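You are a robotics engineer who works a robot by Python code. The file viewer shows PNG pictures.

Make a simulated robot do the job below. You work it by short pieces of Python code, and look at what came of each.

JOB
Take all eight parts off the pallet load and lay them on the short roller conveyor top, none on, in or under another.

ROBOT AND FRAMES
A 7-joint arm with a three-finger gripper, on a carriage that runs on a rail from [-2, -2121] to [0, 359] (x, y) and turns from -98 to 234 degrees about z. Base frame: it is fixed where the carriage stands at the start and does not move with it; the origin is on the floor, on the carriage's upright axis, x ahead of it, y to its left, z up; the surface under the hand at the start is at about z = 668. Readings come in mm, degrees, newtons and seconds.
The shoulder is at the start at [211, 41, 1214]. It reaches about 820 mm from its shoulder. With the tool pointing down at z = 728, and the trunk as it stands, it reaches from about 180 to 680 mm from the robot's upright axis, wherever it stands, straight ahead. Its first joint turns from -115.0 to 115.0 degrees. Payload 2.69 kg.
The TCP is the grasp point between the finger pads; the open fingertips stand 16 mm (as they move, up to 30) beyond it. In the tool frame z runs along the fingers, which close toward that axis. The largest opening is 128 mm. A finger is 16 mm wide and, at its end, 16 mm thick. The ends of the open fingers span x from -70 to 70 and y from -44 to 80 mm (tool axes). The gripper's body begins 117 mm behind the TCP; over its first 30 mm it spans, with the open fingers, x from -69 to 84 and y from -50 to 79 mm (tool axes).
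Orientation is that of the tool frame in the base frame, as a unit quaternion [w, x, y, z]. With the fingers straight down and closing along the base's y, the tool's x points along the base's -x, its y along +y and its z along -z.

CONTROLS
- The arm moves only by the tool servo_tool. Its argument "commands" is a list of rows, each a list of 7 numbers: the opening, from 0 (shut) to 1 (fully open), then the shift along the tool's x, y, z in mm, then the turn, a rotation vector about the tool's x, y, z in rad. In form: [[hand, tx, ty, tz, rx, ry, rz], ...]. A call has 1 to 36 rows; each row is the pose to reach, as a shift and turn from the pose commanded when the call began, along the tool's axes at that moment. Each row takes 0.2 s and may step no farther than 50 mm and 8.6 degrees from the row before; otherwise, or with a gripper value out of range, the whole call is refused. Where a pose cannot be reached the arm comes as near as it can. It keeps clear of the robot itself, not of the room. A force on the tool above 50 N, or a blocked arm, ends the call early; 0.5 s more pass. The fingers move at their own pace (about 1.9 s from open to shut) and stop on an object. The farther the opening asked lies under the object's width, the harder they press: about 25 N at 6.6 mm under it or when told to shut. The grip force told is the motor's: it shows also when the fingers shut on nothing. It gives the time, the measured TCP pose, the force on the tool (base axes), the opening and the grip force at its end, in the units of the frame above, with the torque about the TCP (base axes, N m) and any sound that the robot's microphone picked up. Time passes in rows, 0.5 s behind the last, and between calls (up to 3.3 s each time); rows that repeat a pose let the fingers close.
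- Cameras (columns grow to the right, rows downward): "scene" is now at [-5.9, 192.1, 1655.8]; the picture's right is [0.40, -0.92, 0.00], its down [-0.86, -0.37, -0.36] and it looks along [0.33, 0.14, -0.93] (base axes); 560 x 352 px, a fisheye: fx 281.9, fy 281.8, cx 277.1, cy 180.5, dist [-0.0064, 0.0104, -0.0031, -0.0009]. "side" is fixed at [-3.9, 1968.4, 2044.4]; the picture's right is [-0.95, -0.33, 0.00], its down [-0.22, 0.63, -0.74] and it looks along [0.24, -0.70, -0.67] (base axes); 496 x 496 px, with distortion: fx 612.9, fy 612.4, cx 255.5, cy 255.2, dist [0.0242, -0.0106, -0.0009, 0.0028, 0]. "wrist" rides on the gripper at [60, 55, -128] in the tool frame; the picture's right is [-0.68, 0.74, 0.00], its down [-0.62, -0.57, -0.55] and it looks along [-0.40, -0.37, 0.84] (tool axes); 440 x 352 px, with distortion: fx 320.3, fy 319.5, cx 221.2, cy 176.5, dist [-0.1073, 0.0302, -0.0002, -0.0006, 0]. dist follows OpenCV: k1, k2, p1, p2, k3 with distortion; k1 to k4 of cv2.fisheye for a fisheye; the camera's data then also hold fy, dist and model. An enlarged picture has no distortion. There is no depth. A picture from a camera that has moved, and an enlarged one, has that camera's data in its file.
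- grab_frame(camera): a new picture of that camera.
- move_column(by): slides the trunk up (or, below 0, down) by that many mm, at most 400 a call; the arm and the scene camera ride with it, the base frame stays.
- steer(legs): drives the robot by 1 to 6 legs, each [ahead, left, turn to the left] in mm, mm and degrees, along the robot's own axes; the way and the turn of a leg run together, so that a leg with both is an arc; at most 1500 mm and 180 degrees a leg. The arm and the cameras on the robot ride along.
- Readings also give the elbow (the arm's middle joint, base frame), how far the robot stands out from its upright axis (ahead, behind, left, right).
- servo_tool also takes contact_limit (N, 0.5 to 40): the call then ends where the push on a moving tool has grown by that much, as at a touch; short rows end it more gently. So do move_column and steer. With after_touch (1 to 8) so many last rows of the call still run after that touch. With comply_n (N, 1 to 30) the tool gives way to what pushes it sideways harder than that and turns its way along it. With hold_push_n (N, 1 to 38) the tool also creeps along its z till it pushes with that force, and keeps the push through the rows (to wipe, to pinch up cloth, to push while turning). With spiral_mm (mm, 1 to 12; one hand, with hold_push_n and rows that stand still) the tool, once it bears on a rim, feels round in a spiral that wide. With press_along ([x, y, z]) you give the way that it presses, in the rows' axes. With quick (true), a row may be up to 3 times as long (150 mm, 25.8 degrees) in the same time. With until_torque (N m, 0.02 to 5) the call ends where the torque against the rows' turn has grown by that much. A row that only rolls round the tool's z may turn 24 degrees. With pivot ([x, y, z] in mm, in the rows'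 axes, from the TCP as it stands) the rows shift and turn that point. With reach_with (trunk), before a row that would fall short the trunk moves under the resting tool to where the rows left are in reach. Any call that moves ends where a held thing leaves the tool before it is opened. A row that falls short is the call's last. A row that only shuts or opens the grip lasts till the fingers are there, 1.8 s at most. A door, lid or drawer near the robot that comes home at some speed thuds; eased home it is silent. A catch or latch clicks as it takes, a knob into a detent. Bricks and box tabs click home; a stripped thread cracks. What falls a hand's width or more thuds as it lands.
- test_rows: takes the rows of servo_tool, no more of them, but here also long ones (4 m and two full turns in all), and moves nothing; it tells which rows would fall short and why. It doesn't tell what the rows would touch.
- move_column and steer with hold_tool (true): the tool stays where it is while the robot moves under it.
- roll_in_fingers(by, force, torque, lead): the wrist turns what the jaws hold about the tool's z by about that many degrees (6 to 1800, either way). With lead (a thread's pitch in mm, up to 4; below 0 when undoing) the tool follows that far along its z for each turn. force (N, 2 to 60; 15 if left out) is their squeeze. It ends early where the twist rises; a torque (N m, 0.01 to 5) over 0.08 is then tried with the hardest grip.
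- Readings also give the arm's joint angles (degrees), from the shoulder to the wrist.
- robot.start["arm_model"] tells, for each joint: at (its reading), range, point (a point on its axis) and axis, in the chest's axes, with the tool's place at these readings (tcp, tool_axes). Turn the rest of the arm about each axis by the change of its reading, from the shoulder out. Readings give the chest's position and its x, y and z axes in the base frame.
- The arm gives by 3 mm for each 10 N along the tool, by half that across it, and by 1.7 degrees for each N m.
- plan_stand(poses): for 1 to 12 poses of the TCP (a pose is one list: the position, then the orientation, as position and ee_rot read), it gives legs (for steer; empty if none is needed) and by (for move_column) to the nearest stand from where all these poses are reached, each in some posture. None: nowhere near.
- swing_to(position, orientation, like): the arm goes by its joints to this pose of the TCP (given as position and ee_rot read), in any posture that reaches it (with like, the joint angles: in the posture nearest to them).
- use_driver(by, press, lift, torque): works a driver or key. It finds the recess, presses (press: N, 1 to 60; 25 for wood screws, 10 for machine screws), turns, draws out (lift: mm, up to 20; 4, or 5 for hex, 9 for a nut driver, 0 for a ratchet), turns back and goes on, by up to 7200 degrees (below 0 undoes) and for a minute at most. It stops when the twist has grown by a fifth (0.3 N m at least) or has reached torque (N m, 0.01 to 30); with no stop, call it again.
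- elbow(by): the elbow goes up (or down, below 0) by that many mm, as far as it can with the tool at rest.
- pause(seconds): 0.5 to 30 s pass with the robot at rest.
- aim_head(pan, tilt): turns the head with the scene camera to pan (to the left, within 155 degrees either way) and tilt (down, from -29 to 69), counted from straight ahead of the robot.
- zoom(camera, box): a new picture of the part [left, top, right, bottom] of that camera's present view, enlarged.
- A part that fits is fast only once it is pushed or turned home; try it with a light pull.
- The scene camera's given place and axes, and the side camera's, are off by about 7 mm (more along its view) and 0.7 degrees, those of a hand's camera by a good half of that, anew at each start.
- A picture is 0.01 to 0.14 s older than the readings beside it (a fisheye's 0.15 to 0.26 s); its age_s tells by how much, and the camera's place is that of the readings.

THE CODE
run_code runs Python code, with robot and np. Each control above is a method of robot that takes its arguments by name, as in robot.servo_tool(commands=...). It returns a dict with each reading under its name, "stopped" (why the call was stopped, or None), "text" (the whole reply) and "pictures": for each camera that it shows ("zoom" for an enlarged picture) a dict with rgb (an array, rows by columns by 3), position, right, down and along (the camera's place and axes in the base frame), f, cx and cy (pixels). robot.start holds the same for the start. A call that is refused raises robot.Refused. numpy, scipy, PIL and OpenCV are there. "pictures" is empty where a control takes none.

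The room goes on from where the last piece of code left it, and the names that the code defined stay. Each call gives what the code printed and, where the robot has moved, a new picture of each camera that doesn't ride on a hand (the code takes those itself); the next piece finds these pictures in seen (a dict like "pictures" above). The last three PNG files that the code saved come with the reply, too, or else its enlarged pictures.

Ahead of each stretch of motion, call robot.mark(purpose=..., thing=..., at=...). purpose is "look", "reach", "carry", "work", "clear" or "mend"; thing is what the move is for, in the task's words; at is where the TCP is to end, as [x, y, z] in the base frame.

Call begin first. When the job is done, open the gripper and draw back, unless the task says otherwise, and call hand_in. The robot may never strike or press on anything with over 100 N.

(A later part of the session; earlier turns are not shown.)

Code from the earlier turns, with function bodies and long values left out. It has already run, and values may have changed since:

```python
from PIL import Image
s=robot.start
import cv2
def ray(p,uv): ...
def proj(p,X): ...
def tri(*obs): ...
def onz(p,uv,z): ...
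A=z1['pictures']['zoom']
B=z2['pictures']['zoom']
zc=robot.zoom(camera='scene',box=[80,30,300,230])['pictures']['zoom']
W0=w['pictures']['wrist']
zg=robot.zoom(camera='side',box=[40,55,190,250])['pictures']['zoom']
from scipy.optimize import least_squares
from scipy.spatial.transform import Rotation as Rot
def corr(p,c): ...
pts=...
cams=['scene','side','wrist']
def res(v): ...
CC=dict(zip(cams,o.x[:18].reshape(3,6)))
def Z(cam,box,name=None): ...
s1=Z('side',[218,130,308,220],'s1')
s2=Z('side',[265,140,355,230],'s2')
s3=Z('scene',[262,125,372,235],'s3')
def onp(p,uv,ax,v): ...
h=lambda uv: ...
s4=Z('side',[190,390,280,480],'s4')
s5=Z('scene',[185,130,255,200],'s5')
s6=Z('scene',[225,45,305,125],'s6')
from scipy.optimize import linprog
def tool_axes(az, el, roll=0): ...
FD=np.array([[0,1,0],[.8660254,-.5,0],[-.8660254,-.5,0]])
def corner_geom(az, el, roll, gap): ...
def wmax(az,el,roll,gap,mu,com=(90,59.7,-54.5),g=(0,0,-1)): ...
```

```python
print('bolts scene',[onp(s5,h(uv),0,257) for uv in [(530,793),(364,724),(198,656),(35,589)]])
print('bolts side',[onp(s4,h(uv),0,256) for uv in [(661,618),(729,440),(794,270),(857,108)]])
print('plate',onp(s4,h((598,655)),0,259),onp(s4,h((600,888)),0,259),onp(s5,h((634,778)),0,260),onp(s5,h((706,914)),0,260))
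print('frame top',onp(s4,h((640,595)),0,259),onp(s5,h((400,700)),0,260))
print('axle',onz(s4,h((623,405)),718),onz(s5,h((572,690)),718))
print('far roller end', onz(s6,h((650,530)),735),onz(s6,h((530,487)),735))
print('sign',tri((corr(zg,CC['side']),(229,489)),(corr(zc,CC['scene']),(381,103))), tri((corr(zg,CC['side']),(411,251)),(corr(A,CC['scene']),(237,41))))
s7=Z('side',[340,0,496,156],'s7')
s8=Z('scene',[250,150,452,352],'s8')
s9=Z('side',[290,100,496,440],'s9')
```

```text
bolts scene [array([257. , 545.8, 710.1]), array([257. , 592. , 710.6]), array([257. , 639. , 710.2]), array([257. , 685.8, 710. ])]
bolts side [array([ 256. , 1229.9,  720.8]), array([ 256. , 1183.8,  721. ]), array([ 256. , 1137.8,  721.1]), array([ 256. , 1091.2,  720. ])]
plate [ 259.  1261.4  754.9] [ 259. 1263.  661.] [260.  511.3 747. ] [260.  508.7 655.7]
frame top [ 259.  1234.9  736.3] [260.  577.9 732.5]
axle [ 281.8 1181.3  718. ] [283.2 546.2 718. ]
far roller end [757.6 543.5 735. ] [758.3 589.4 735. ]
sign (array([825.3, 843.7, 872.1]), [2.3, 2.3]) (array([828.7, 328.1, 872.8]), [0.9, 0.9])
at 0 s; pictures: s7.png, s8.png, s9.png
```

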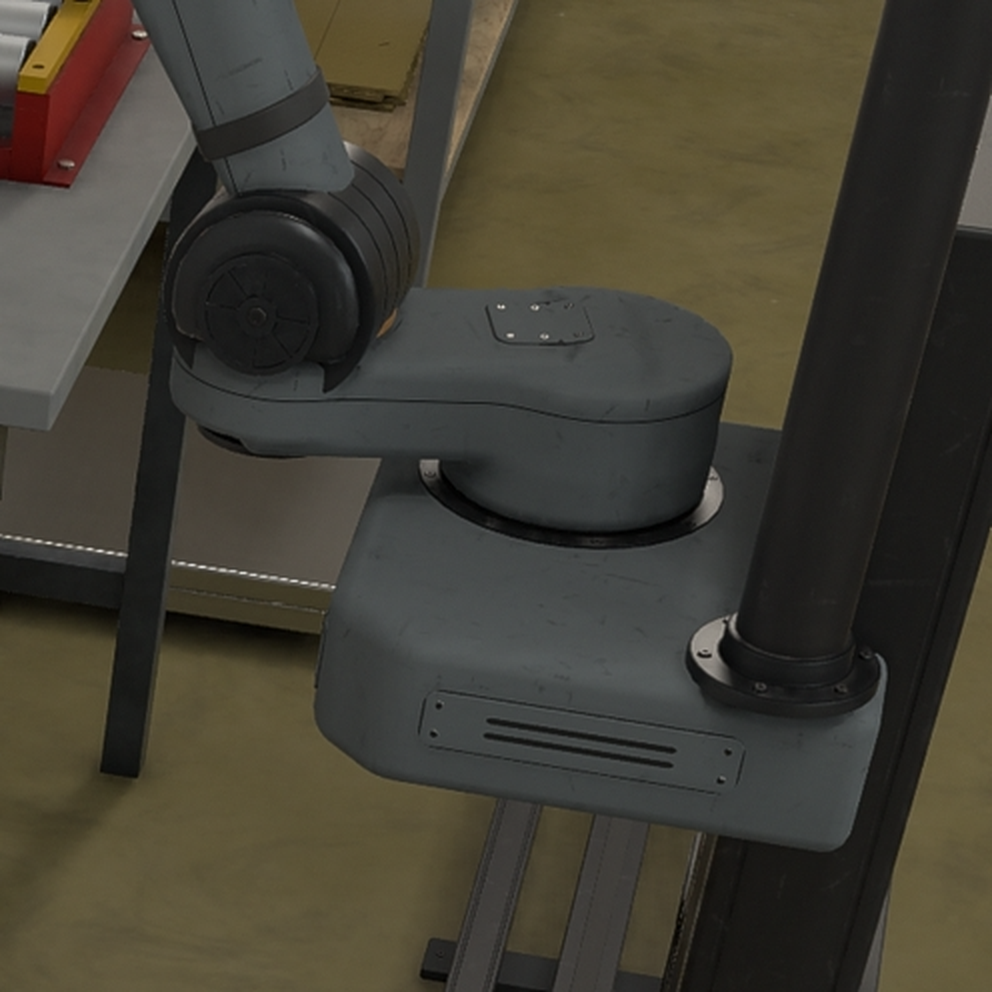

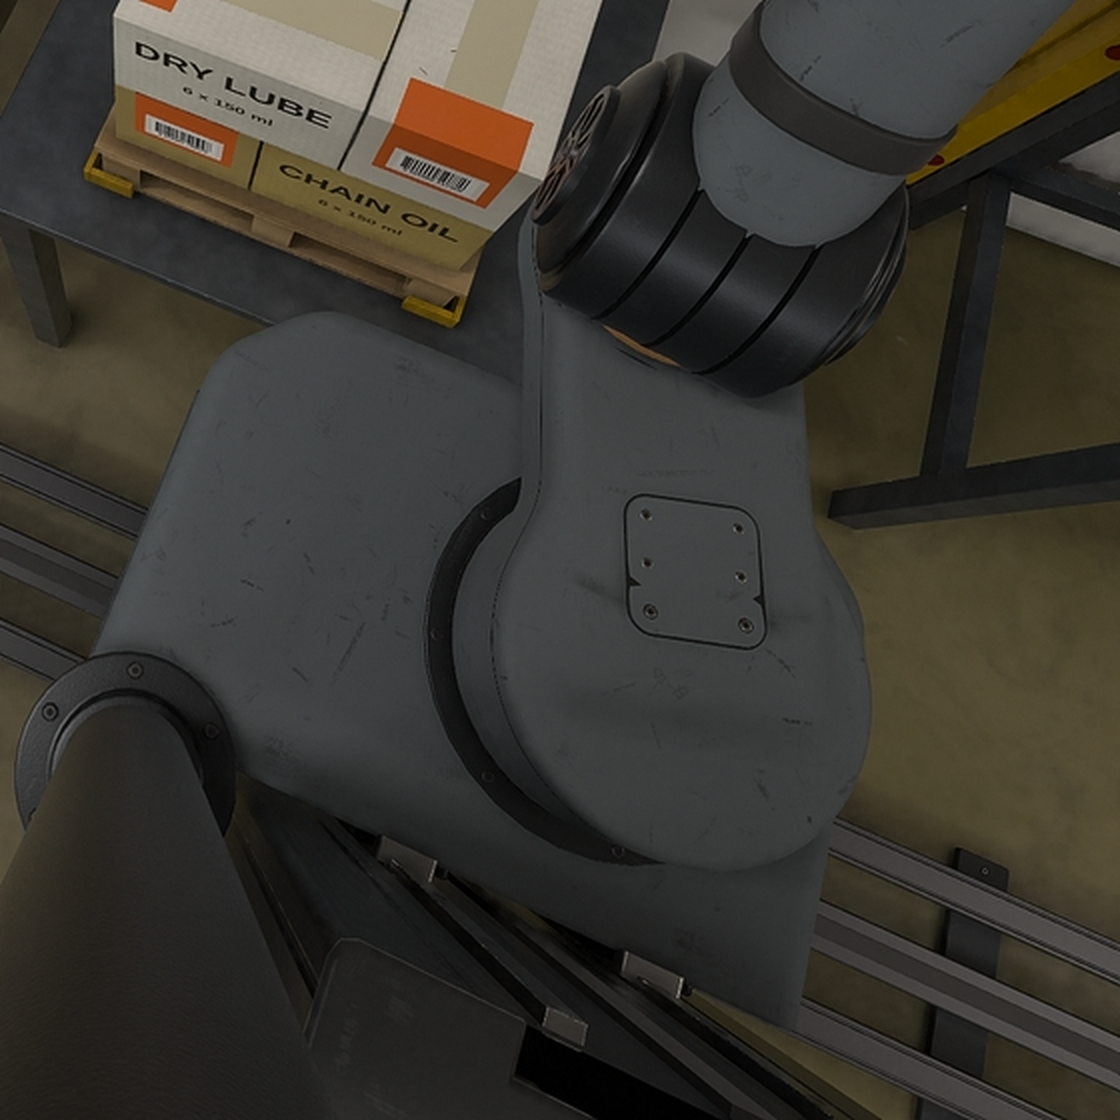

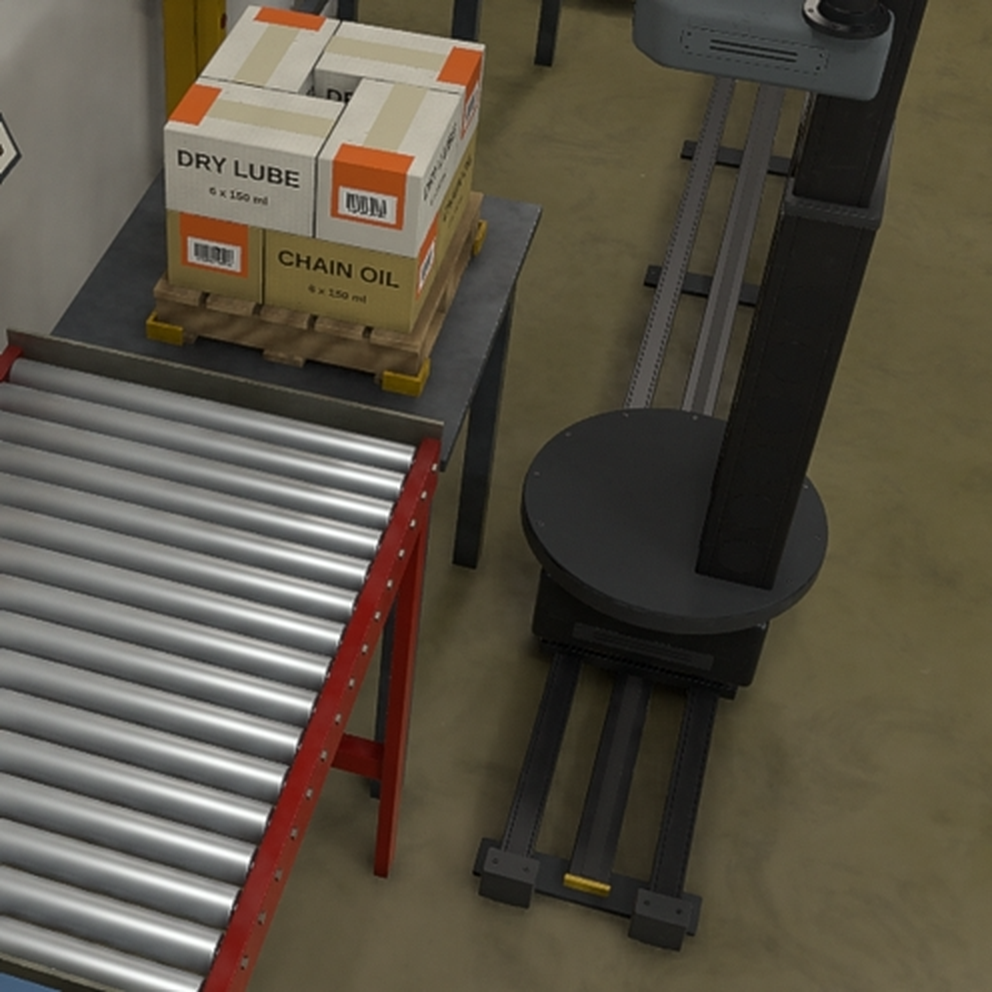

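```python
AM=s['arm_model'];Q0=np.array(AM['at']);RG=np.array(AM['range']);PT=np.array(AM['point']);AX=np.array(AM['axis']);AX/=np.linalg.norm(AX,axis=1)[:,None]
def rv(a,t):
    K=np.array([[0,-a[2],a[1]],[a[2],0,-a[0]],[-a[1],a[0],0]]);return np.eye(3)+np.sin(t)*K+(1-np.cos(t))*K@K
def fk(q,st):  # st = y, heading, chest z
    R=rv([0,0,1],np.radians(st[1]));t=np.array([0,st[0],st[2]],float);P=[]
    for i in range(7):
        P.append(R@PT[i]+t);Ri=rv(AX[i],np.radians(q[i]-Q0[i]));t=t+R@(PT[i]-Ri@PT[i]);R=R@Ri
    return R@np.array(AM['tcp'])+t,R@np.array(AM['tool_axes']).T,np.array(P)
def ik(p,R,st,q0,w=.02,j1=None):
    def f(q):
        a,b,_=fk(q,st);r=np.r_[a-p,300*Rot.from_matrix(b@R.T).as_rotvec(),w*(q-q0)]
        return r if j1 is None else np.r_[r,5*(q[0]-j1)]
    o=least_squares(f,np.clip(q0,RG[:,0]+.1,RG[:,1]-.1),bounds=RG.T);return o.x,np.linalg.norm(o.fun[:6])
def quat(R): x,y,z,w_=Rot.from_matrix(R).as_quat();return [w_,x,y,z]
def mat(q): return Rot.from_quat([q[1],q[2],q[3],q[0]]).as_matrix()
print('platform',[onz(s8,h(uv),1118) for uv in [(330,312),(200,388),(520,385),(95,645),(797,1025),(830,830),(250,785)]])
print([onp(s7,h(uv),1,195) for uv in [(385,775),(845,850),(400,670),(880,720)]])
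Rg=tool_axes(43,24)
print(corner_geom(43,24,0,118))
cg=corner_geom(43,24,0,118)[1]-12*Rg[:,2]
picks=dict(T1=(336,47,961),T2=(336,168,961),T3=(517,46,961),T4=(457,227,961),B1=(336,47,852),B2=(336,228,852),B3=(457,47,852),B4=(517,168,852))
places=dict(a=(560,1000,847),b=(330,1050,847),c=(600,560,847),d=(330,560,847),e=(430,560,847))
for st in [(359,0,1234),(359,0,1100),(359,30,1150)]:
  print(st)
  for n,c in {**picks,**places}.items():
    out=[]
    for j1 in range(-100,101,25):
        p=np.array(c)+cg;wr=p-280*Rg[:,2];sh=fk([j1,0,0,0,0,0,0],st)[2][1]
        j2=-np.degrees(np.arctan2(*(wr-sh)[[1,0]]))+st[1]-j1
        q,e=ik(p,Rg,st,np.array([j1,j2,70,90,0,-50,0.]),w=.001,j1=j1)
        if e<1: out.append(q.round().astype(int).tolist())
    print(' ',n,wr.round(),len(out),out[:1],out[len(out)//2:len(out)//2+1],out[-1:])
```

```text
platform [array([ 154.8,  155.2, 1118. ]), array([  96.9,  198.8, 1118. ]), array([ 157.,   62., 1118.]), array([ -23.2,  199.3, 1118. ]), array([ -40.3, -106.7, 1118. ]), array([  31.4, -105.8, 1118. ]), array([ -46.8,  118.6, 1118. ])]
[array([ 113.2,  195. , 1055.5]), array([-107.4,  195. , 1055.8]), array([ 115. ,  195. , 1112.5]), array([-107.3,  195. , 1125.6])]
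(array([[-6.81998360e-01,  2.97468349e-01,  6.68124852e-01],
       [ 7.31353702e-01,  2.77393724e-01,  6.23036504e-01],
       [ 2.77555756e-17,  9.13545458e-01, -4.06736643e-01]]), array([ 41.53725918,  43.72853883, -53.20754566]), array([[ 61.4676386 ,  62.31391831,   0.        ],
       [  0.        ,  76.87169819, -83.81131849],
       [ 71.14413894,   0.        , -83.81131849]]), array([[ 0.,  0.,  1.],
       [-1.,  0.,  0.],
       [ 0., -1.,  0.]]))
(359, 0, 1234)
  T1 [ 182.  -91. 1027.] 5 [[0, 94, 91, 53, -104, -115, 151]] [[50, 36, 78, 100, -107, -79, 114]] [[100, -37, 78, 100, -85, -79, 114]]
  T2 [ 182.   30. 1027.] 6 [[-25, 118, 83, 79, -111, -95, 132]] [[50, 34, 80, 128, -96, -61, 78]] [[100, -51, 79, 124, -60, -79, 87]]
  T3 [ 363.  -92. 1027.] 5 [[0, 72, 98, 35, -89, -110, 167]] [[50, 9, 82, 82, -84, -83, 131]] [[100, -58, 89, 58, -77, -80, 149]]
  T4 [ 303.   89. 1027.] 7 [[-50, 120, 85, 71, -93, -92, 140]] [[25, 39, 79, 125, -75, -72, 84]] [[100, -77, 77, 110, -40, -82, 107]]
  B1 [182. -91. 918.] 4 [[25, 68, 106, 53, -110, -99, 135]] [[75, 0, 100, 81, -96, -78, 111]] [[100, -37, 101, 74, -86, -80, 118]]
  B2 [182.  90. 918.] 6 [[-25, 118, 101, 73, -114, -84, 119]] [[50, 32, 106, 112, -86, -59, 64]] [[100, -63, 102, 107, -44, -88, 85]]
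  B3 [303. -91. 918.] 4 [[25, 50, 108, 45, -96, -96, 143]] [[75, -19, 103, 64, -81, -81, 128]] [[100, -52, 109, 43, -79, -82, 144]]
  B4 [363.  30. 918.] 5 [[0, 66, 103, 64, -90, -84, 128]] [[50, -4, 99, 86, -64, -78, 106]] [[100, -72, 104, 58, -59, -72, 129]]
  a [406. 862. 913.] 0 [] [] []
  b [176. 912. 913.] 1 [[-75, -4, 114, 32, 67, -48, 73]] [[-75, -4, 114, 32, 67, -48, 73]] [[-75, -4, 114, 32, 67, -48, 73]]
  c [446. 422. 913.] 7 [[-75, 89, 104, 63, -44, -70, 122]] [[0, -15, 101, 97, 5, -98, 112]] [[75, -107, 113, 34, -8, -39, 111]]
  d [176. 422. 913.] 5 [[-100, 133, 105, 108, -37, -93, 85]] [[-50, 125, 118, 119, -65, -64, 41]] [[50, -135, 104, 106, 73, -109, 145]]
  e [276. 422. 913.] 8 [[-100, 121, 100, 92, -35, -85, 103]] [[0, -47, 114, 118, 76, -162, 166]] [[75, -126, 100, 88, 33, -88, 117]]
(359, 0, 1100)
  T1 [ 182.  -91. 1027.] 5 [[0, 94, 66, 75, -101, -119, 156]] [[50, 36, 52, 116, -107, -88, 125]] [[100, -37, 52, 116, -87, -83, 126]]
  T2 [ 182.   30. 1027.] 5 [[-25, 118, 58, 96, -108, -103, 140]] [[25, 69, 49, 134, -115, -75, 109]] [[100, -51, 49, 142, -65, -78, 100]]
  T3 [ 363.  -92. 1027.] 5 [[0, 72, 70, 64, -89, -109, 166]] [[50, 9, 57, 99, -85, -86, 140]] [[100, -58, 65, 78, -78, -81, 154]]
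  T4 [ 303.   89. 1027.] 6 [[-50, 120, 61, 89, -92, -96, 147]] [[25, 39, 49, 143, -80, -74, 98]] [[100, -77, 50, 126, -46, -76, 115]]
  B1 [182. -91. 918.] 5 [[0, 94, 85, 60, -104, -114, 150]] [[50, 36, 73, 104, -107, -80, 115]] [[100, -37, 73, 104, -85, -79, 115]]
  B2 [182.  90. 918.] 6 [[-25, 118, 74, 103, -114, -82, 116]] [[50, 32, 81, 143, -81, -57, 55]] [[100, -63, 77, 137, -42, -90, 82]]
  B3 [303. -91. 918.] 5 [[0, 79, 87, 56, -95, -107, 155]] [[50, 17, 75, 96, -90, -82, 123]] [[100, -52, 78, 82, -76, -80, 134]]
  B4 [363.  30. 918.] 6 [[-25, 93, 81, 71, -91, -93, 144]] [[50, -4, 72, 115, -64, -78, 105]] [[100, -72, 76, 91, -56, -73, 124]]
  a [406. 862. 913.] 3 [[-75, 26, 90, 50, 20, -30, 89]] [[-50, -7, 87, 57, 35, -37, 83]] [[-25, -40, 95, 36, 61, -29, 55]]
  b [176. 912. 913.] 4 [[-100, 30, 82, 72, 51, -51, 87]] [[-50, -38, 83, 68, 75, -56, 78]] [[-25, -68, 99, 28, 102, -52, 42]]
  c [446. 422. 913.] 9 [[-100, 113, 82, 72, -52, -63, 134]] [[0, -15, 74, 126, 6, -102, 112]] [[100, -128, 90, 49, -23, -32, 120]]
  d [176. 422. 913.] 4 [[-100, 133, 80, 139, -35, -96, 81]] [[25, -126, 85, 145, 92, -119, 172]] [[50, -135, 78, 137, 75, -114, 150]]
  e [276. 422. 913.] 6 [[-100, 121, 74, 121, -33, -87, 102]] [[25, -85, 83, 142, 71, -141, 157]] [[75, -126, 73, 117, 34, -91, 118]]
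(359, 30, 1150)
  T1 [ 182.  -91. 1027.] 3 [[50, 72, 71, 80, -106, -106, 144]] [[75, 42, 64, 100, -107, -91, 129]] [[100, 7, 63, 109, -99, -84, 122]]
  T2 [ 182.   30. 1027.] 5 [[0, 121, 72, 76, -104, -109, 148]] [[50, 73, 61, 118, -114, -79, 113]] [[100, 0, 61, 138, -84, -70, 89]]
  T3 [ 363.  -92. 1027.] 3 [[50, 49, 75, 67, -90, -101, 156]] [[75, 17, 70, 83, -87, -90, 144]] [[100, -18, 70, 82, -82, -85, 144]]
  T4 [ 303.   89. 1027.] 6 [[-25, 124, 75, 66, -91, -101, 156]] [[50, 47, 60, 128, -85, -75, 102]] [[100, -32, 60, 132, -52, -81, 100]]
  B1 [182. -91. 918.] 3 [[50, 72, 92, 60, -107, -105, 143]] [[75, 42, 85, 83, -108, -88, 125]] [[100, 7, 84, 92, -99, -81, 117]]
  B2 [182.  90. 918.] 5 [[0, 121, 86, 81, -110, -90, 127]] [[50, 74, 83, 116, -112, -62, 90]] [[100, -7, 89, 130, -66, -72, 67]]
  B3 [303. -91. 918.] 3 [[50, 56, 94, 54, -95, -101, 150]] [[75, 24, 87, 74, -93, -88, 133]] [[100, -11, 87, 77, -85, -83, 131]]
  B4 [363.  30. 918.] 4 [[25, 72, 88, 71, -91, -89, 136]] [[75, 6, 83, 99, -71, -78, 111]] [[100, -31, 83, 95, -61, -78, 114]]
  a [406. 862. 913.] 3 [[-50, 36, 100, 39, 10, -29, 95]] [[-25, 3, 94, 55, 26, -41, 92]] [[0, -31, 98, 44, 42, -36, 78]]
  b [176. 912. 913.] 5 [[-100, 69, 102, 33, 47, -30, 68]] [[-50, 5, 87, 78, 54, -63, 98]] [[0, -61, 96, 48, 84, -55, 68]]
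  c [446. 422. 913.] 8 [[-75, 120, 98, 43, -65, -61, 148]] [[25, 0, 84, 116, -4, -100, 108]] [[100, -98, 88, 77, -2, -59, 111]]
  d [176. 422. 913.] 4 [[-50, 131, 91, 131, -53, -82, 68]] [[0, 134, 110, 142, -64, -36, 5]] [[75, -130, 93, 133, 83, -127, 164]]
  e [276. 422. 913.] 6 [[-75, 129, 83, 105, -40, -82, 105]] [[0, 57, 100, 138, -22, -113, 74]] [[100, -117, 84, 114, 35, -102, 123]]
at 0 s; pictures: none, as the robot has not moved
```

```python
def show(r):
    print({k:r[k] for k in ['t','stopped','position','ee_rot','force','wrist_torque','finger_gap','gripper_force','joint angles','chest position'] if k in r})
    ex=[l for l in r['text'].split('\n') if l.split(':')[0] not in s]
    if ex: print('  ',ex)
robot.mark(purpose='reach',thing='first top part on the pallet load',at=[562,-3,1130])
r=robot.steer(legs=[[0,355,0]],hold_tool=True);print(r['text'])
def stand(r): return (r['chest position'][1],r['robot x, y, heading'][2],r['chest position'][2])
st=stand(r);qn=np.array(r['joint angles'])
pre=np.array(picks['T1'])+cg-105*Rg[:,2]+[0,0,10]
print(pre)
for j1 in (40,60,80):
    q1,e=ik(pre+[0,0,95],Rg,st,np.array([j1,36,60,100,-107,-85,120.]),w=.001,j1=j1);print(q1.round(),e)
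    print([fk(qn+(q1-qn)*t,st)[0].round().tolist() for t in np.linspace(0,1,9)])
```

```text
t: 7.5
position: [566.3, 5.1, 1129.0]
ee_rot: [0.0, -0.005, 1.0, 0.0]
force: [-0.5, 0.4, -0.8]
wrist_torque: [-0.01, 0.0, 0.02]
finger_gap: 128.1
gripper_force: 0.1
joint angles: [24.9, 14.2, 44.8, 54.6, -29.3, 96.6, -68.4]
elbow: [377.6, 148.4, 1411.0]
trunk travel left (down, up): [-851.0, 139.0]
robot x, y, heading: [-3.6, 354.3, 0.5]
stands out: [642.0, 218.0, 246.0, 2689.0]
chest position: [-0.5, 355.4, 1234.2]
chest axes: [[0.9999, 0.0108, 0.0], [-0.0108, 0.9999, 0.0003], [0.0, -0.0003, 1.0]]
head pan, tilt: [23.3, 68.8]
[299.36665149  17.83326787 965.38064158]
[  40.   60.   59.   89. -109. -113.  146.] 2.647556205830049e-05
[[565.0, 2.0, 1130.0], [516.0, -161.0, 1121.0], [481.0, -283.0, 1139.0], [470.0, -354.0, 1152.0], [474.0, -368.0, 1140.0], [474.0, -327.0, 1104.0], [451.0, -235.0, 1062.0], [393.0, -111.0, 1042.0], [299.0, 18.0, 1060.0]]
[  60.   35.   54.  102. -110. -101.  137.] 1.0742525674271151e-05
[[565.0, 2.0, 1130.0], [509.0, -154.0, 1116.0], [469.0, -272.0, 1124.0], [452.0, -342.0, 1127.0], [453.0, -358.0, 1109.0], [452.0, -320.0, 1071.0], [432.0, -231.0, 1035.0], [382.0, -108.0, 1026.0], [299.0, 18.0, 1060.0]]
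[  80.    7.   52.  108. -105.  -94.  134.] 9.130010110555111e-06
[[565.0, 2.0, 1130.0], [510.0, -147.0, 1112.0], [471.0, -262.0, 1115.0], [456.0, -331.0, 1114.0], [455.0, -348.0, 1094.0], [453.0, -311.0, 1059.0], [433.0, -225.0, 1027.0], [383.0, -106.0, 1023.0], [299.0, 18.0, 1060.0]]
at 8 s; pictures: scene, side
```

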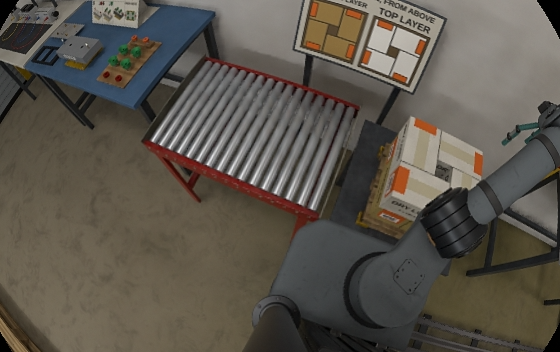

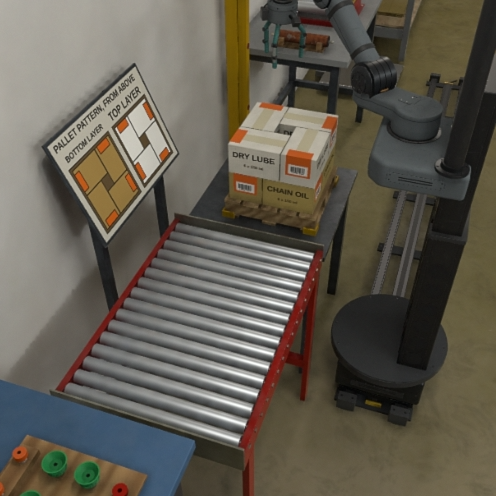

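```python
print('post',onz(corr(W0,CC['wrist']),(193,153),0))
tgt=np.array([285,5,1110.])
q1,e=ik(tgt,Rg,st,np.array([70,20,50,100,-107,-95,135.]),w=.001,j1=72);print(q1.round(),e)
robot.mark(purpose='reach',thing='first top part on the pallet load',at=(np.array(picks['T1'])+cg).round().tolist())
try:
    r=robot.swing_to(position=tgt.tolist(),orientation=quat(Rg),like=q1.tolist());show(r)
except robot.Refused as ex: print('refused',ex)
```

```text
post [ 934.7 -519.7    0. ]
[  72.   20.   46.  104. -106. -107.  145.] 6.355752634957987e-06
{'t': 12.6, 'stopped': None, 'position': [285.2, 6.6, 1110.2], 'ee_rot': [0.215, 0.335, 0.769, 0.501], 'force': [0.4, 0.4, 0.7], 'wrist_torque': [-0.01, -0.02, 0.01], 'finger_gap': 128.1, 'gripper_force': 0.0, 'joint angles': [71.7, 20.9, 45.9, 104.1, -105.7, -107.1, 145.0], 'chest position': [0.1, 355.7, 1233.8]}
at 13 s; pictures: scene, side
```

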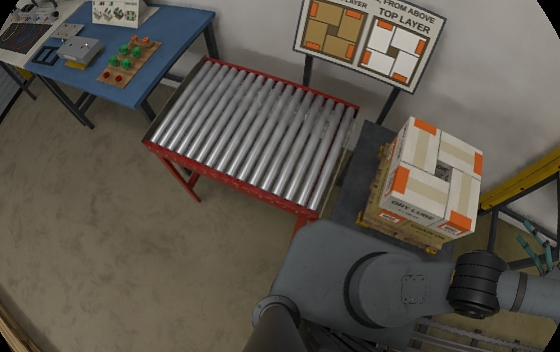

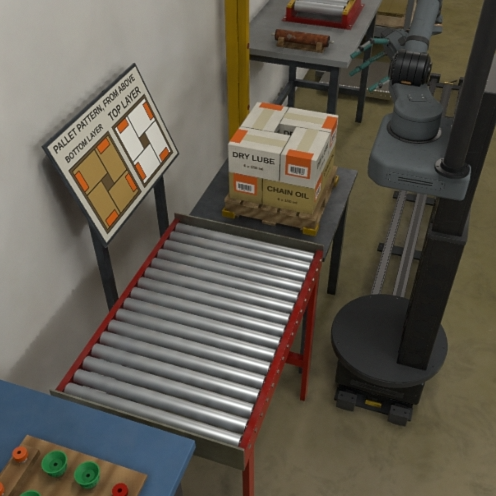

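```python
def G(cam,name=None,sc=2):
    p=robot.grab_frame(camera=cam)['pictures'][cam]
    if name: Image.fromarray(p['rgb']).resize((p['rgb'].shape[1]*sc,p['rgb'].shape[0]*sc),Image.LANCZOS).save(name+'.png')
    return p
w1=G('wrist','w1')
A2=robot.zoom(camera='scene',box=[355,105,505,255])['pictures']['zoom'];Image.fromarray(A2['rgb']).resize((1120,1120),Image.LANCZOS).save('A2.png')
r=robot.move_column(by=-100);show(r)
w2=G('wrist','w2')
```

```text
{'t': 14.4, 'stopped': None, 'position': [284.8, 5.7, 1010.1], 'ee_rot': [0.215, 0.335, 0.769, 0.5], 'force': [-0.2, -0.3, -0.5], 'wrist_torque': [0.03, 0.01, 0.0], 'finger_gap': 128.1, 'gripper_force': 0.0, 'joint angles': [72.8, 19.2, 45.7, 104.4, -105.5, -106.6, 144.7], 'chest position': [-0.1, 357.5, 1134.4]}
at 14 s; pictures: scene, side, w1.png, A2.png, w2.png
```

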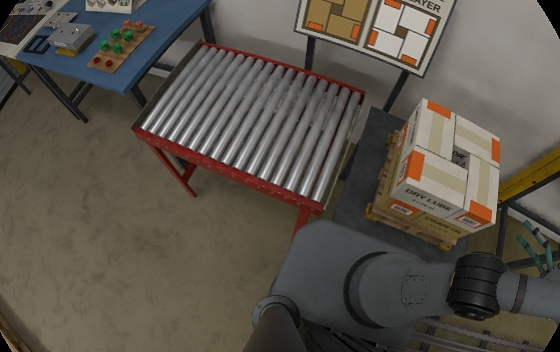

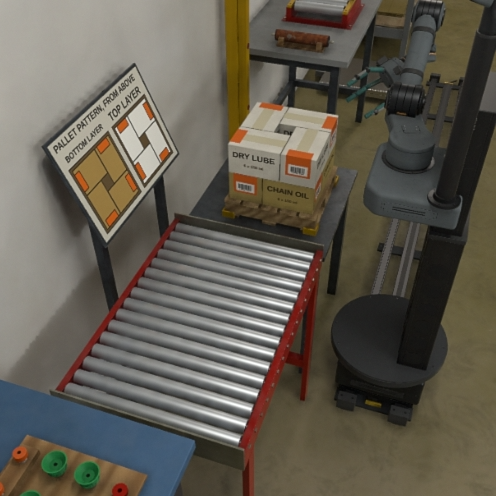

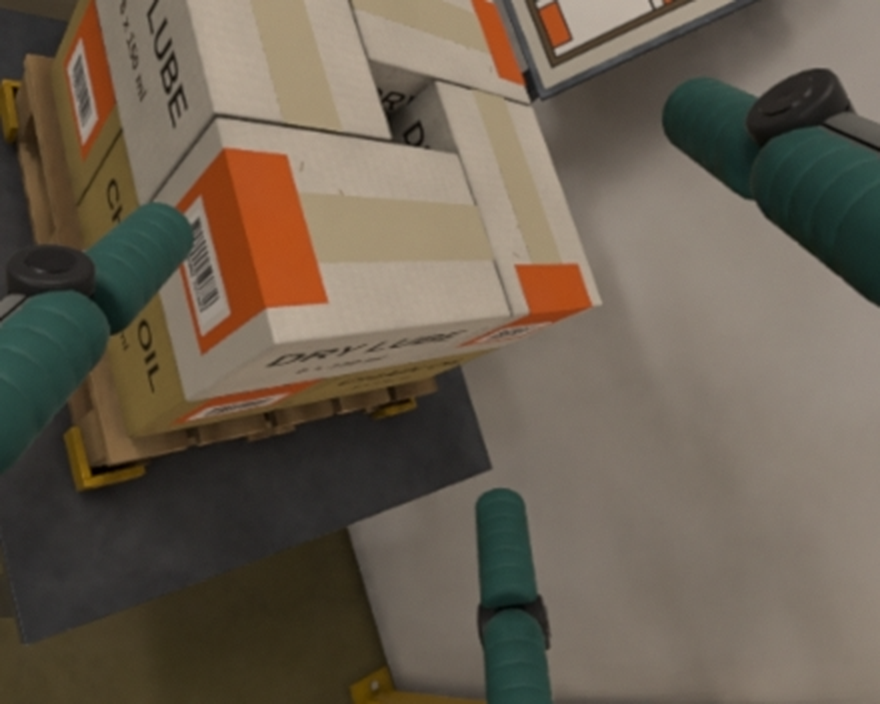

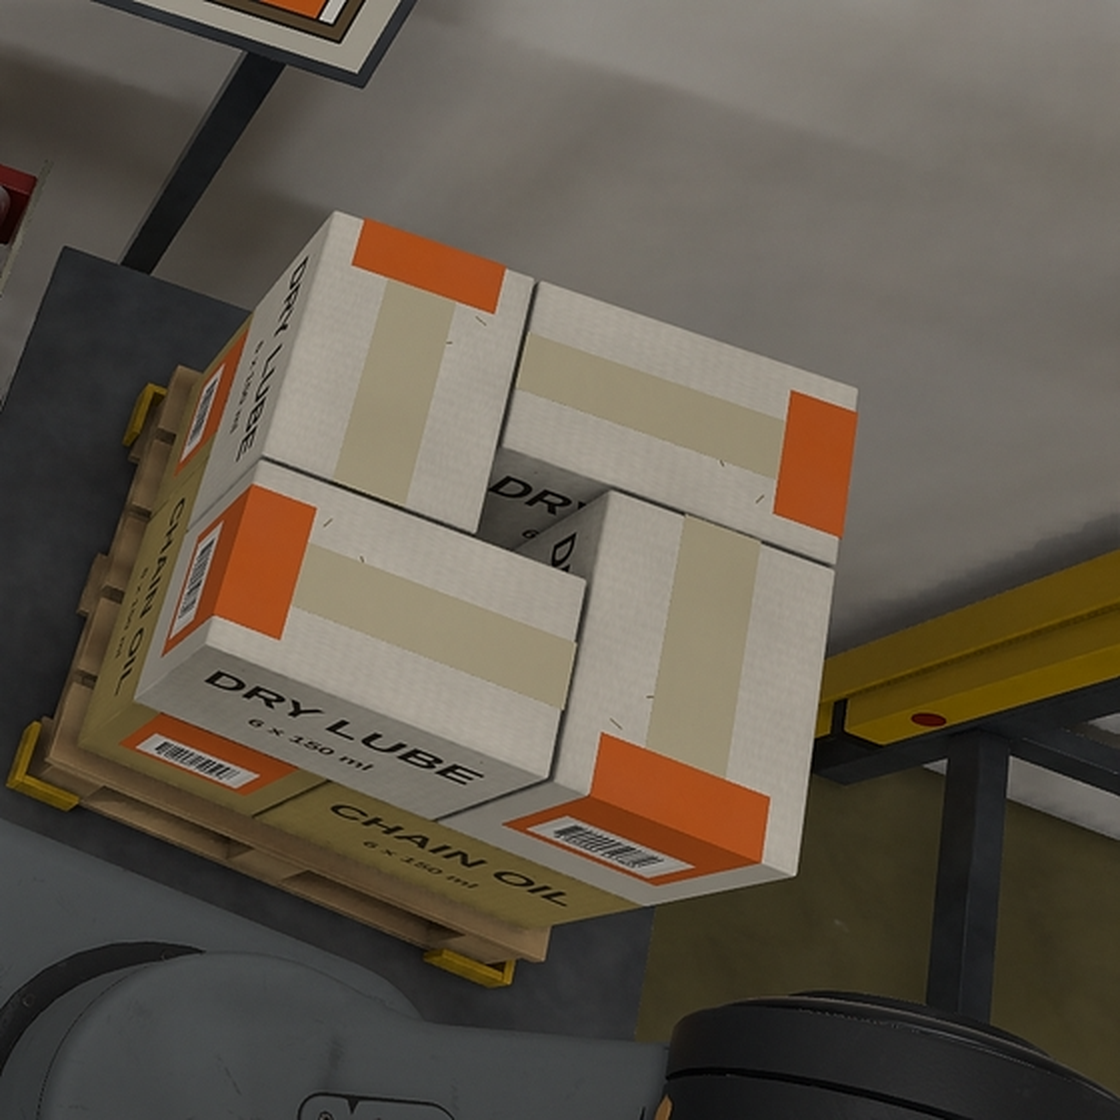

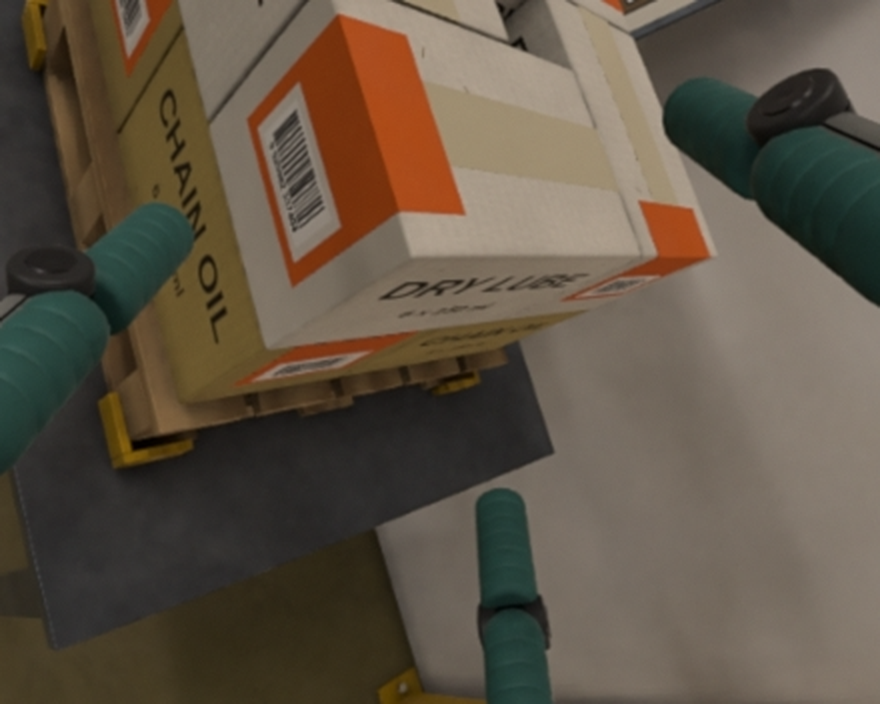

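```python
def raw(p,ref):
    q=dict(p)
    for k in ['position','right','down','along']: q[k]=ref[k]
    return q
r1,r2,r3,r4,r5,r6=raw(s1,B),raw(s2,B),raw(s3,A),raw(s4,B),raw(s5,A),raw(s6,A)
def add(n,*obs):
    for c,p,uv in obs: pts.setdefault(n,[]).append((c,p,tuple(h(uv))))
W_,S_,D_='wrist','scene','side'
add('L--',(W_,w1,(275,344)),(W_,w2,(411,257)),(S_,A2,(797,876)),(S_,r3,(1107,641)))
add('La',(W_,w1,(266,308)),(W_,w2,(398,211)),(S_,A2,(762,864)),(S_,r3,(1053,619)))
add('Lb',(W_,w1,(327,303)),(W_,w2,(465,214)),(S_,A2,(770,797)),(S_,r3,(1089,510)))
add('Lc',(W_,w1,(287,155)),(W_,w2,(406,35)),(S_,A2,(602,732)),(S_,r3,(805,404)))
add('Ld',(W_,w1,(224,148)),(W_,w2,(337,14)),(S_,A2,(590,793)),(S_,r3,(766,512)))
add('e',(W_,w1,(203,354)),(W_,w2,(294,287)),(S_,A2,(657,885)),(S_,r3,(976,707)))
add('f',(W_,w1,(186,399)),(W_,w2,(266,348)),(S_,r3,(999,760)))
add('g',(W_,w1,(133,437)),(W_,w2,(183,403)),(S_,r3,(911,852)))
add('L+-',(W_,w1,(601,304)),(W_,w2,(716,256)),(S_,A2,(858,388)))
add('Lo1',(W_,w1,(590,308)),(W_,w2,(709,259)),(S_,A2,(856,412)))
add('Lo2',(W_,w1,(530,315)),(W_,w2,(659,258)),(S_,A2,(839,537)))
add('Li',(W_,w1,(515,265)),(W_,w2,(639,201)),(S_,A2,(774,513)))
add('T+-',(W_,w1,(492,468)),(W_,w2,(553,452)))
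add('T--',(W_,w1,(24,643)),(W_,w2,(53,649)),(D_,B,(978,532)))
add('L++',(S_,A2,(334,211)),(D_,r1,(110,156)))
add('L-+',(S_,A2,(205,644)),(D_,r2,(569,230)),(S_,r3,(113,260)))
add('Lj',(S_,A2,(280,639)),(D_,r2,(541,152)),(S_,r3,(248,252)))
add('Lk',(S_,A2,(317,508)),(D_,r2,(266,102)),(S_,r3,(354,25)))
add('Ll',(S_,A2,(212,615)),(D_,r2,(510,217)),(S_,r3,(135,209)))
add('m',(S_,A2,(163,655)),(D_,r2,(493,431)))
names=list(pts)
X0=np.array([tri(*[(corr(p,CC[c]),uv) for c,p,uv in pts[n]])[0] for n in names])
o=least_squares(res,np.r_[np.concatenate([CC[c] for c in cams]),X0.ravel()],loss='soft_l1')
CC0=CC;CC=dict(zip(cams,o.x[:18].reshape(3,6)));print(o.cost,{k:v.round(2) for k,v in CC.items()})
XP=dict(zip(names,o.x[18:].reshape(-1,3)))
for n,x in XP.items():print(n,x.round(1))
print(np.abs(o.fun).max(),o.fun.std())
```

```text
35.85126543862262 {'scene': array([ 1.97, -1.28, -8.68,  0.52, -0.04,  0.13]), 'side': array([-0.21,  1.4 , -8.02, -0.28,  0.32,  0.2 ]), 'wrist': array([-1.32,  0.67,  0.67,  0.09,  0.08, -0.09])}
L++ [636.8 348.8 959.3]
L-+ [335.3 349.6 959.4]
L-- [335.2  48.8 959.1]
L+- [636.4  49.  959.4]
Lo1 [619.8  47.8 959.3]
Lo2 [536.2  47.6 959.2]
Ls1 [454.8 348.2 959.5]
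Ls2 [516.9  47.3 959.3]
Ls3 [636.1 228.5 959.4]
T+- [778.7 -69.4 664.4]
C++ [ 777.5 1273.3  758.4]
C-+ [ 258.4 1270.6  755.3]
C+- [778.7 506.5 755.7]
C-- [259.4 509.5 756.4]
La [334.4  65.4 959.4]
Lb [370.7  65.8 959.4]
Lc [370.7 149.6 959.5]
Ld [334.7 149.5 959.3]
e [335.3  65.7 884.6]
f [336.6  48.8 847.8]
g [339.6  48.2 736.1]
Li [536.   83.4 959.8]
T-- [256.  -71.  665.2]
Lj [353.6 314.2 959.5]
Lk [437.5 314.1 959.5]
Ll [353.1 350.5 959.5]
m [354.5 349.8 884.4]
2.431020199878406 0.6234688316659523
at 14 s; pictures: none, as the robot has not moved
```

```python
from scipy.spatial.transform import Slerp
from scipy.ndimage import gaussian_filter1d
def ext(g): return 30-(56-np.sqrt(56**2-(g/2+8-35)**2))-8
def goff(az,el,g):
    R,c,P,N=corner_geom(az,el,0,g);return c-ext(g)*R[:,2]
cmd=dict(p=np.array(r['position']),R=Rg.copy())
def curve(W,rad):
    W=[np.array(x,float) for x in W];out=[W[0]];rad=np.broadcast_to(rad,max(len(W)-2,1))
    for i in range(1,len(W)-1):
        a,b=W[i-1]-W[i],W[i+1]-W[i];la,lb=np.linalg.norm(a),np.linalg.norm(b)
        pa=W[i]+a/la*min(rad[i-1],la*(.9 if i==1 else .5));pb=W[i]+b/lb*min(rad[i-1],lb*(.9 if i==len(W)-2 else .5))
        out+=[(1-t)**2*pa+2*t*(1-t)*W[i]+t*t*pb for t in np.linspace(0,1,25)]
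    out=np.array(out+[W[-1]]);d=np.r_[0,np.cumsum(np.linalg.norm(np.diff(out,axis=0),axis=1))]
    u=np.linspace(0,d[-1],max(int(d[-1]/2),8));return np.stack([np.interp(u,d,out[:,k]) for k in range(3)],1),u
def timed(W,rad=60,v=200,acc=400):
    P,u=curve(W,rad);ds=u[1];T=np.gradient(P,ds,axis=0);k=np.linalg.norm(np.gradient(T,ds,axis=0),axis=1)
    V=np.minimum(v,np.sqrt(acc/np.maximum(k,1e-6)));V[0]=V[-1]=5
    for i in range(1,len(V)): V[i]=min(V[i],np.sqrt(V[i-1]**2+2*acc*ds))
    for i in range(len(V)-2,-1,-1): V[i]=min(V[i],np.sqrt(V[i+1]**2+2*acc*ds))
    t=np.r_[0,np.cumsum(2*ds/(V[1:]+V[:-1]))];n=int(np.ceil(t[-1]/.2));tt=np.linspace(0,t[-1],n+1)[1:]
    return np.stack([np.interp(tt,t,P[:,k]) for k in range(3)],1)
def rows(P,hand,Rs=None):
    hand=np.broadcast_to(hand,len(P));out=[]
    for i,p in enumerate(P):
        R=cmd['R'] if Rs is None else Rs[i]
        out.append([float(hand[i])]+(cmd['R'].T@(np.array(p)-cmd['p'])).tolist()+Rot.from_matrix(cmd['R'].T@R).as_rotvec().tolist())
    return out
def run(P,hand,Rs=None,**kw):
    global r
    r=robot.servo_tool(commands=rows(P,hand,Rs),**kw);show(r)
    if r['stopped']: cmd['p']=np.array(r['position']);cmd['R']=mat(r['ee_rot']) if Rs is not None else cmd['R']
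    else:
        cmd['p']=np.array(P[-1],float)
        if Rs is not None: cmd['R']=Rs[-1]
        print('  off',(np.array(r['position'])-cmd['p']).round(1),np.degrees(Rot.from_matrix(mat(r['ee_rot'])@cmd['R'].T).as_rotvec()).round(1))
    return r
cg=goff(43,24,118);print(cg)
g1=np.array([335,48,959.3])+cg
Pa=timed([cmd['p'],g1-60*Rg[:,2],g1],rad=40,v=130,acc=300);print(len(Pa))
print(robot.test_rows(commands=rows(Pa,1))['text'])
pl=np.array([570,989,848])+cg
Wc=[g1,g1+[-5,-5,140],[590,330,g1[2]+140],[600,560,g1[2]+140],pl+[0,0,50],pl]
Pc=timed(Wc,rad=80,v=200);print(len(Pc))
t_=robot.test_rows(commands=rows(np.r_[Pa[-1:],Pc[1::2],Pc[-1:]],1));print(t_)
```

```text
[ 33.5488236   36.27920214 -48.34439851]
8
every row is in reach
34
{'stopped': None, 'text': 'every row is in reach', 'every row is in reach': '', 'pictures': {}}
at 14 s; pictures: scene, side
```

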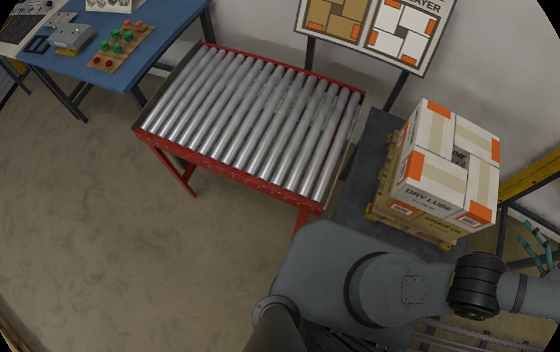

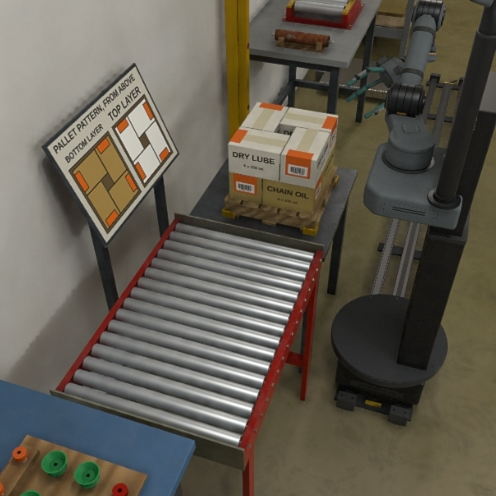

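```python
robot.mark(purpose='reach',thing='first top part on the pallet load',at=g1.round().tolist())
run(Pa,1)
w3=G('wrist','w3')
def wire(p,boxes,name,sc=2):
    im=cv2.resize(np.ascontiguousarray(p['rgb']),None,fx=sc,fy=sc,interpolation=cv2.INTER_CUBIC)
    for b in boxes:
        c,d=np.array(b[0],float),np.array(b[1],float)*[1,1,-1];Rb=b[2] if len(b)>2 else np.eye(3)
        for ax in range(3):
            for i in (0,1):
                for j in (0,1):
                    a=np.zeros(3);a[(ax+1)%3]=i;a[(ax+2)%3]=j;e=a.copy();e[ax]=1
                    X=c+(np.linspace(a,e,25)*d)@Rb.T;rel=X-p['position']
                    ok=rel@p['along']>.55*np.linalg.norm(rel,axis=1)
                    if ok.any():
                        for u in (proj(p,X[ok])+.5)*sc-.5: cv2.circle(im,(int(round(u[0])),int(round(u[1]))),1,(0,255,255),-1)
    Image.fromarray(im).save(name+'.png')
BX,BY=(180,120,110),(120,180,110)
wire(corr(w3,CC['wrist']),[((335,48,959.3),BX)],'w3')
a3=Z('scene',[440,165,540,265],'a3')
```

```text
{'t': 16.3, 'stopped': None, 'position': [368.9, 84.2, 910.9], 'ee_rot': [0.217, 0.334, 0.769, 0.499], 'force': [0.1, -0.1, 0.2], 'wrist_torque': [0.03, 0.0, -0.02], 'finger_gap': 128.1, 'gripper_force': 0.1, 'joint angles': [60.8, 21.6, 58.4, 117.6, -103.2, -80.7, 116.6], 'chest position': [0.1, 357.6, 1134.4]}
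   ["joints allow a turn about the tool's z of: [50.0, -360.0]"]
  off [ 0.4 -0.1 -0.1] [-0.  0.  0.]
at 16 s; pictures: scene, side, w3.png, a3.png
```

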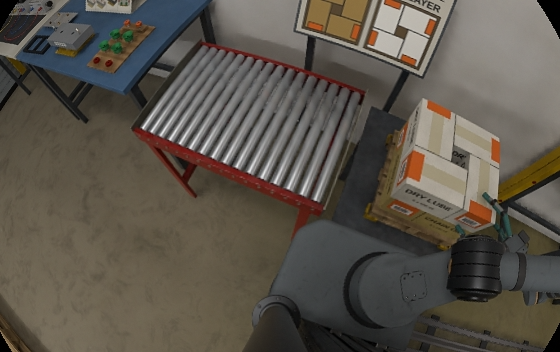

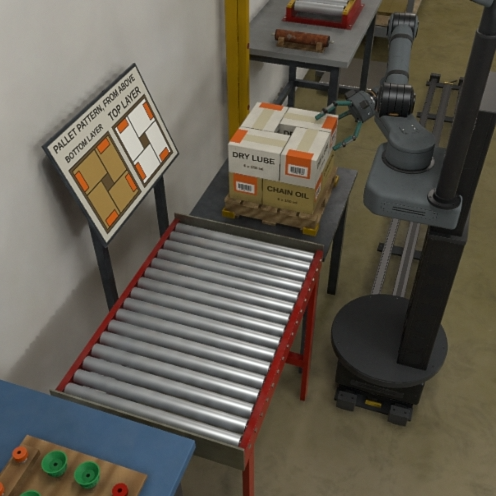

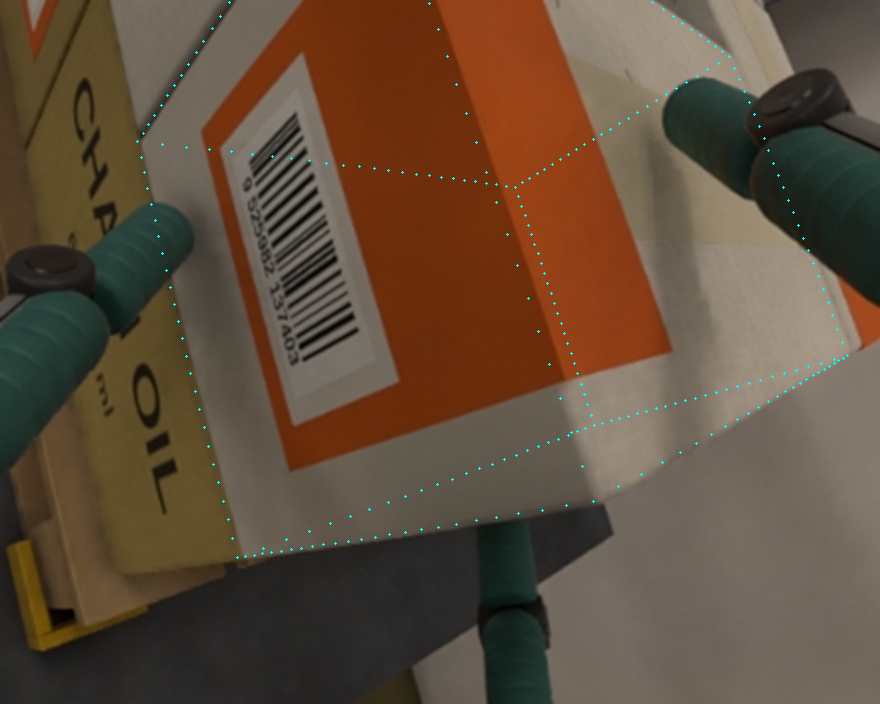

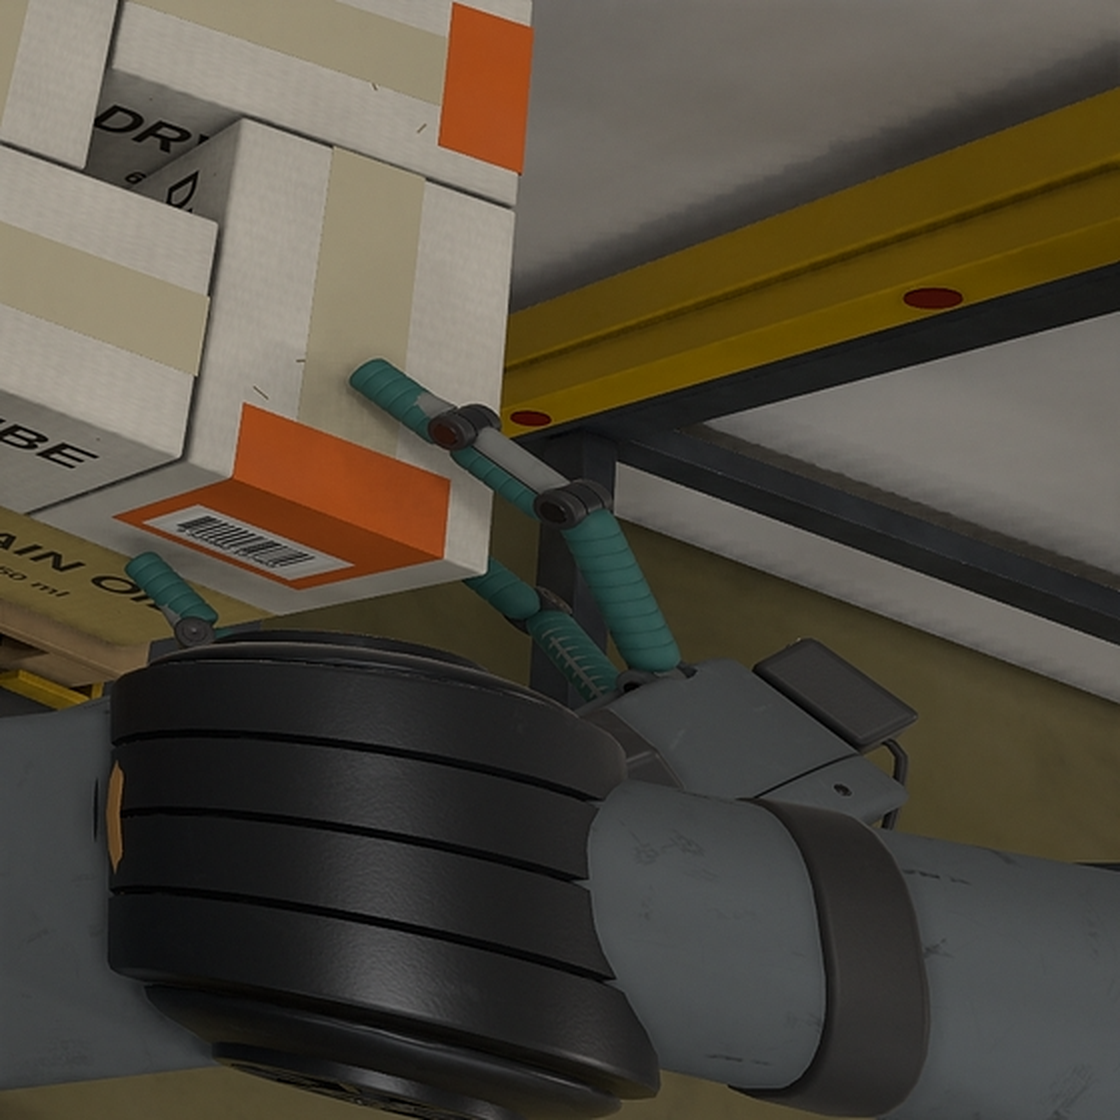

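```python
run([g1],0.82)
w4=G('wrist');wire(corr(w4,CC['wrist']),[((335,48,959.3),BX)],'w4')
```

```text
{'t': 17.1, 'stopped': None, 'position': [367.7, 82.5, 912.4], 'ee_rot': [0.217, 0.335, 0.77, 0.498], 'force': [-2.9, -4.6, 6.8], 'wrist_torque': [-0.05, 0.05, 0.01], 'finger_gap': 117.2, 'gripper_force': 24.6, 'joint angles': [61.1, 21.6, 57.9, 117.7, -103.5, -80.8, 116.9], 'chest position': [-0.8, 356.8, 1134.3]}
   ['mean force: [-1.07, -1.37, 3.46]', "joints allow a turn about the tool's z of: [50.0, -360.0]"]
  off [-0.8 -1.8  1.4] [-0.2  0.1 -0. ]
at 17 s; pictures: scene, side, w4.png
```

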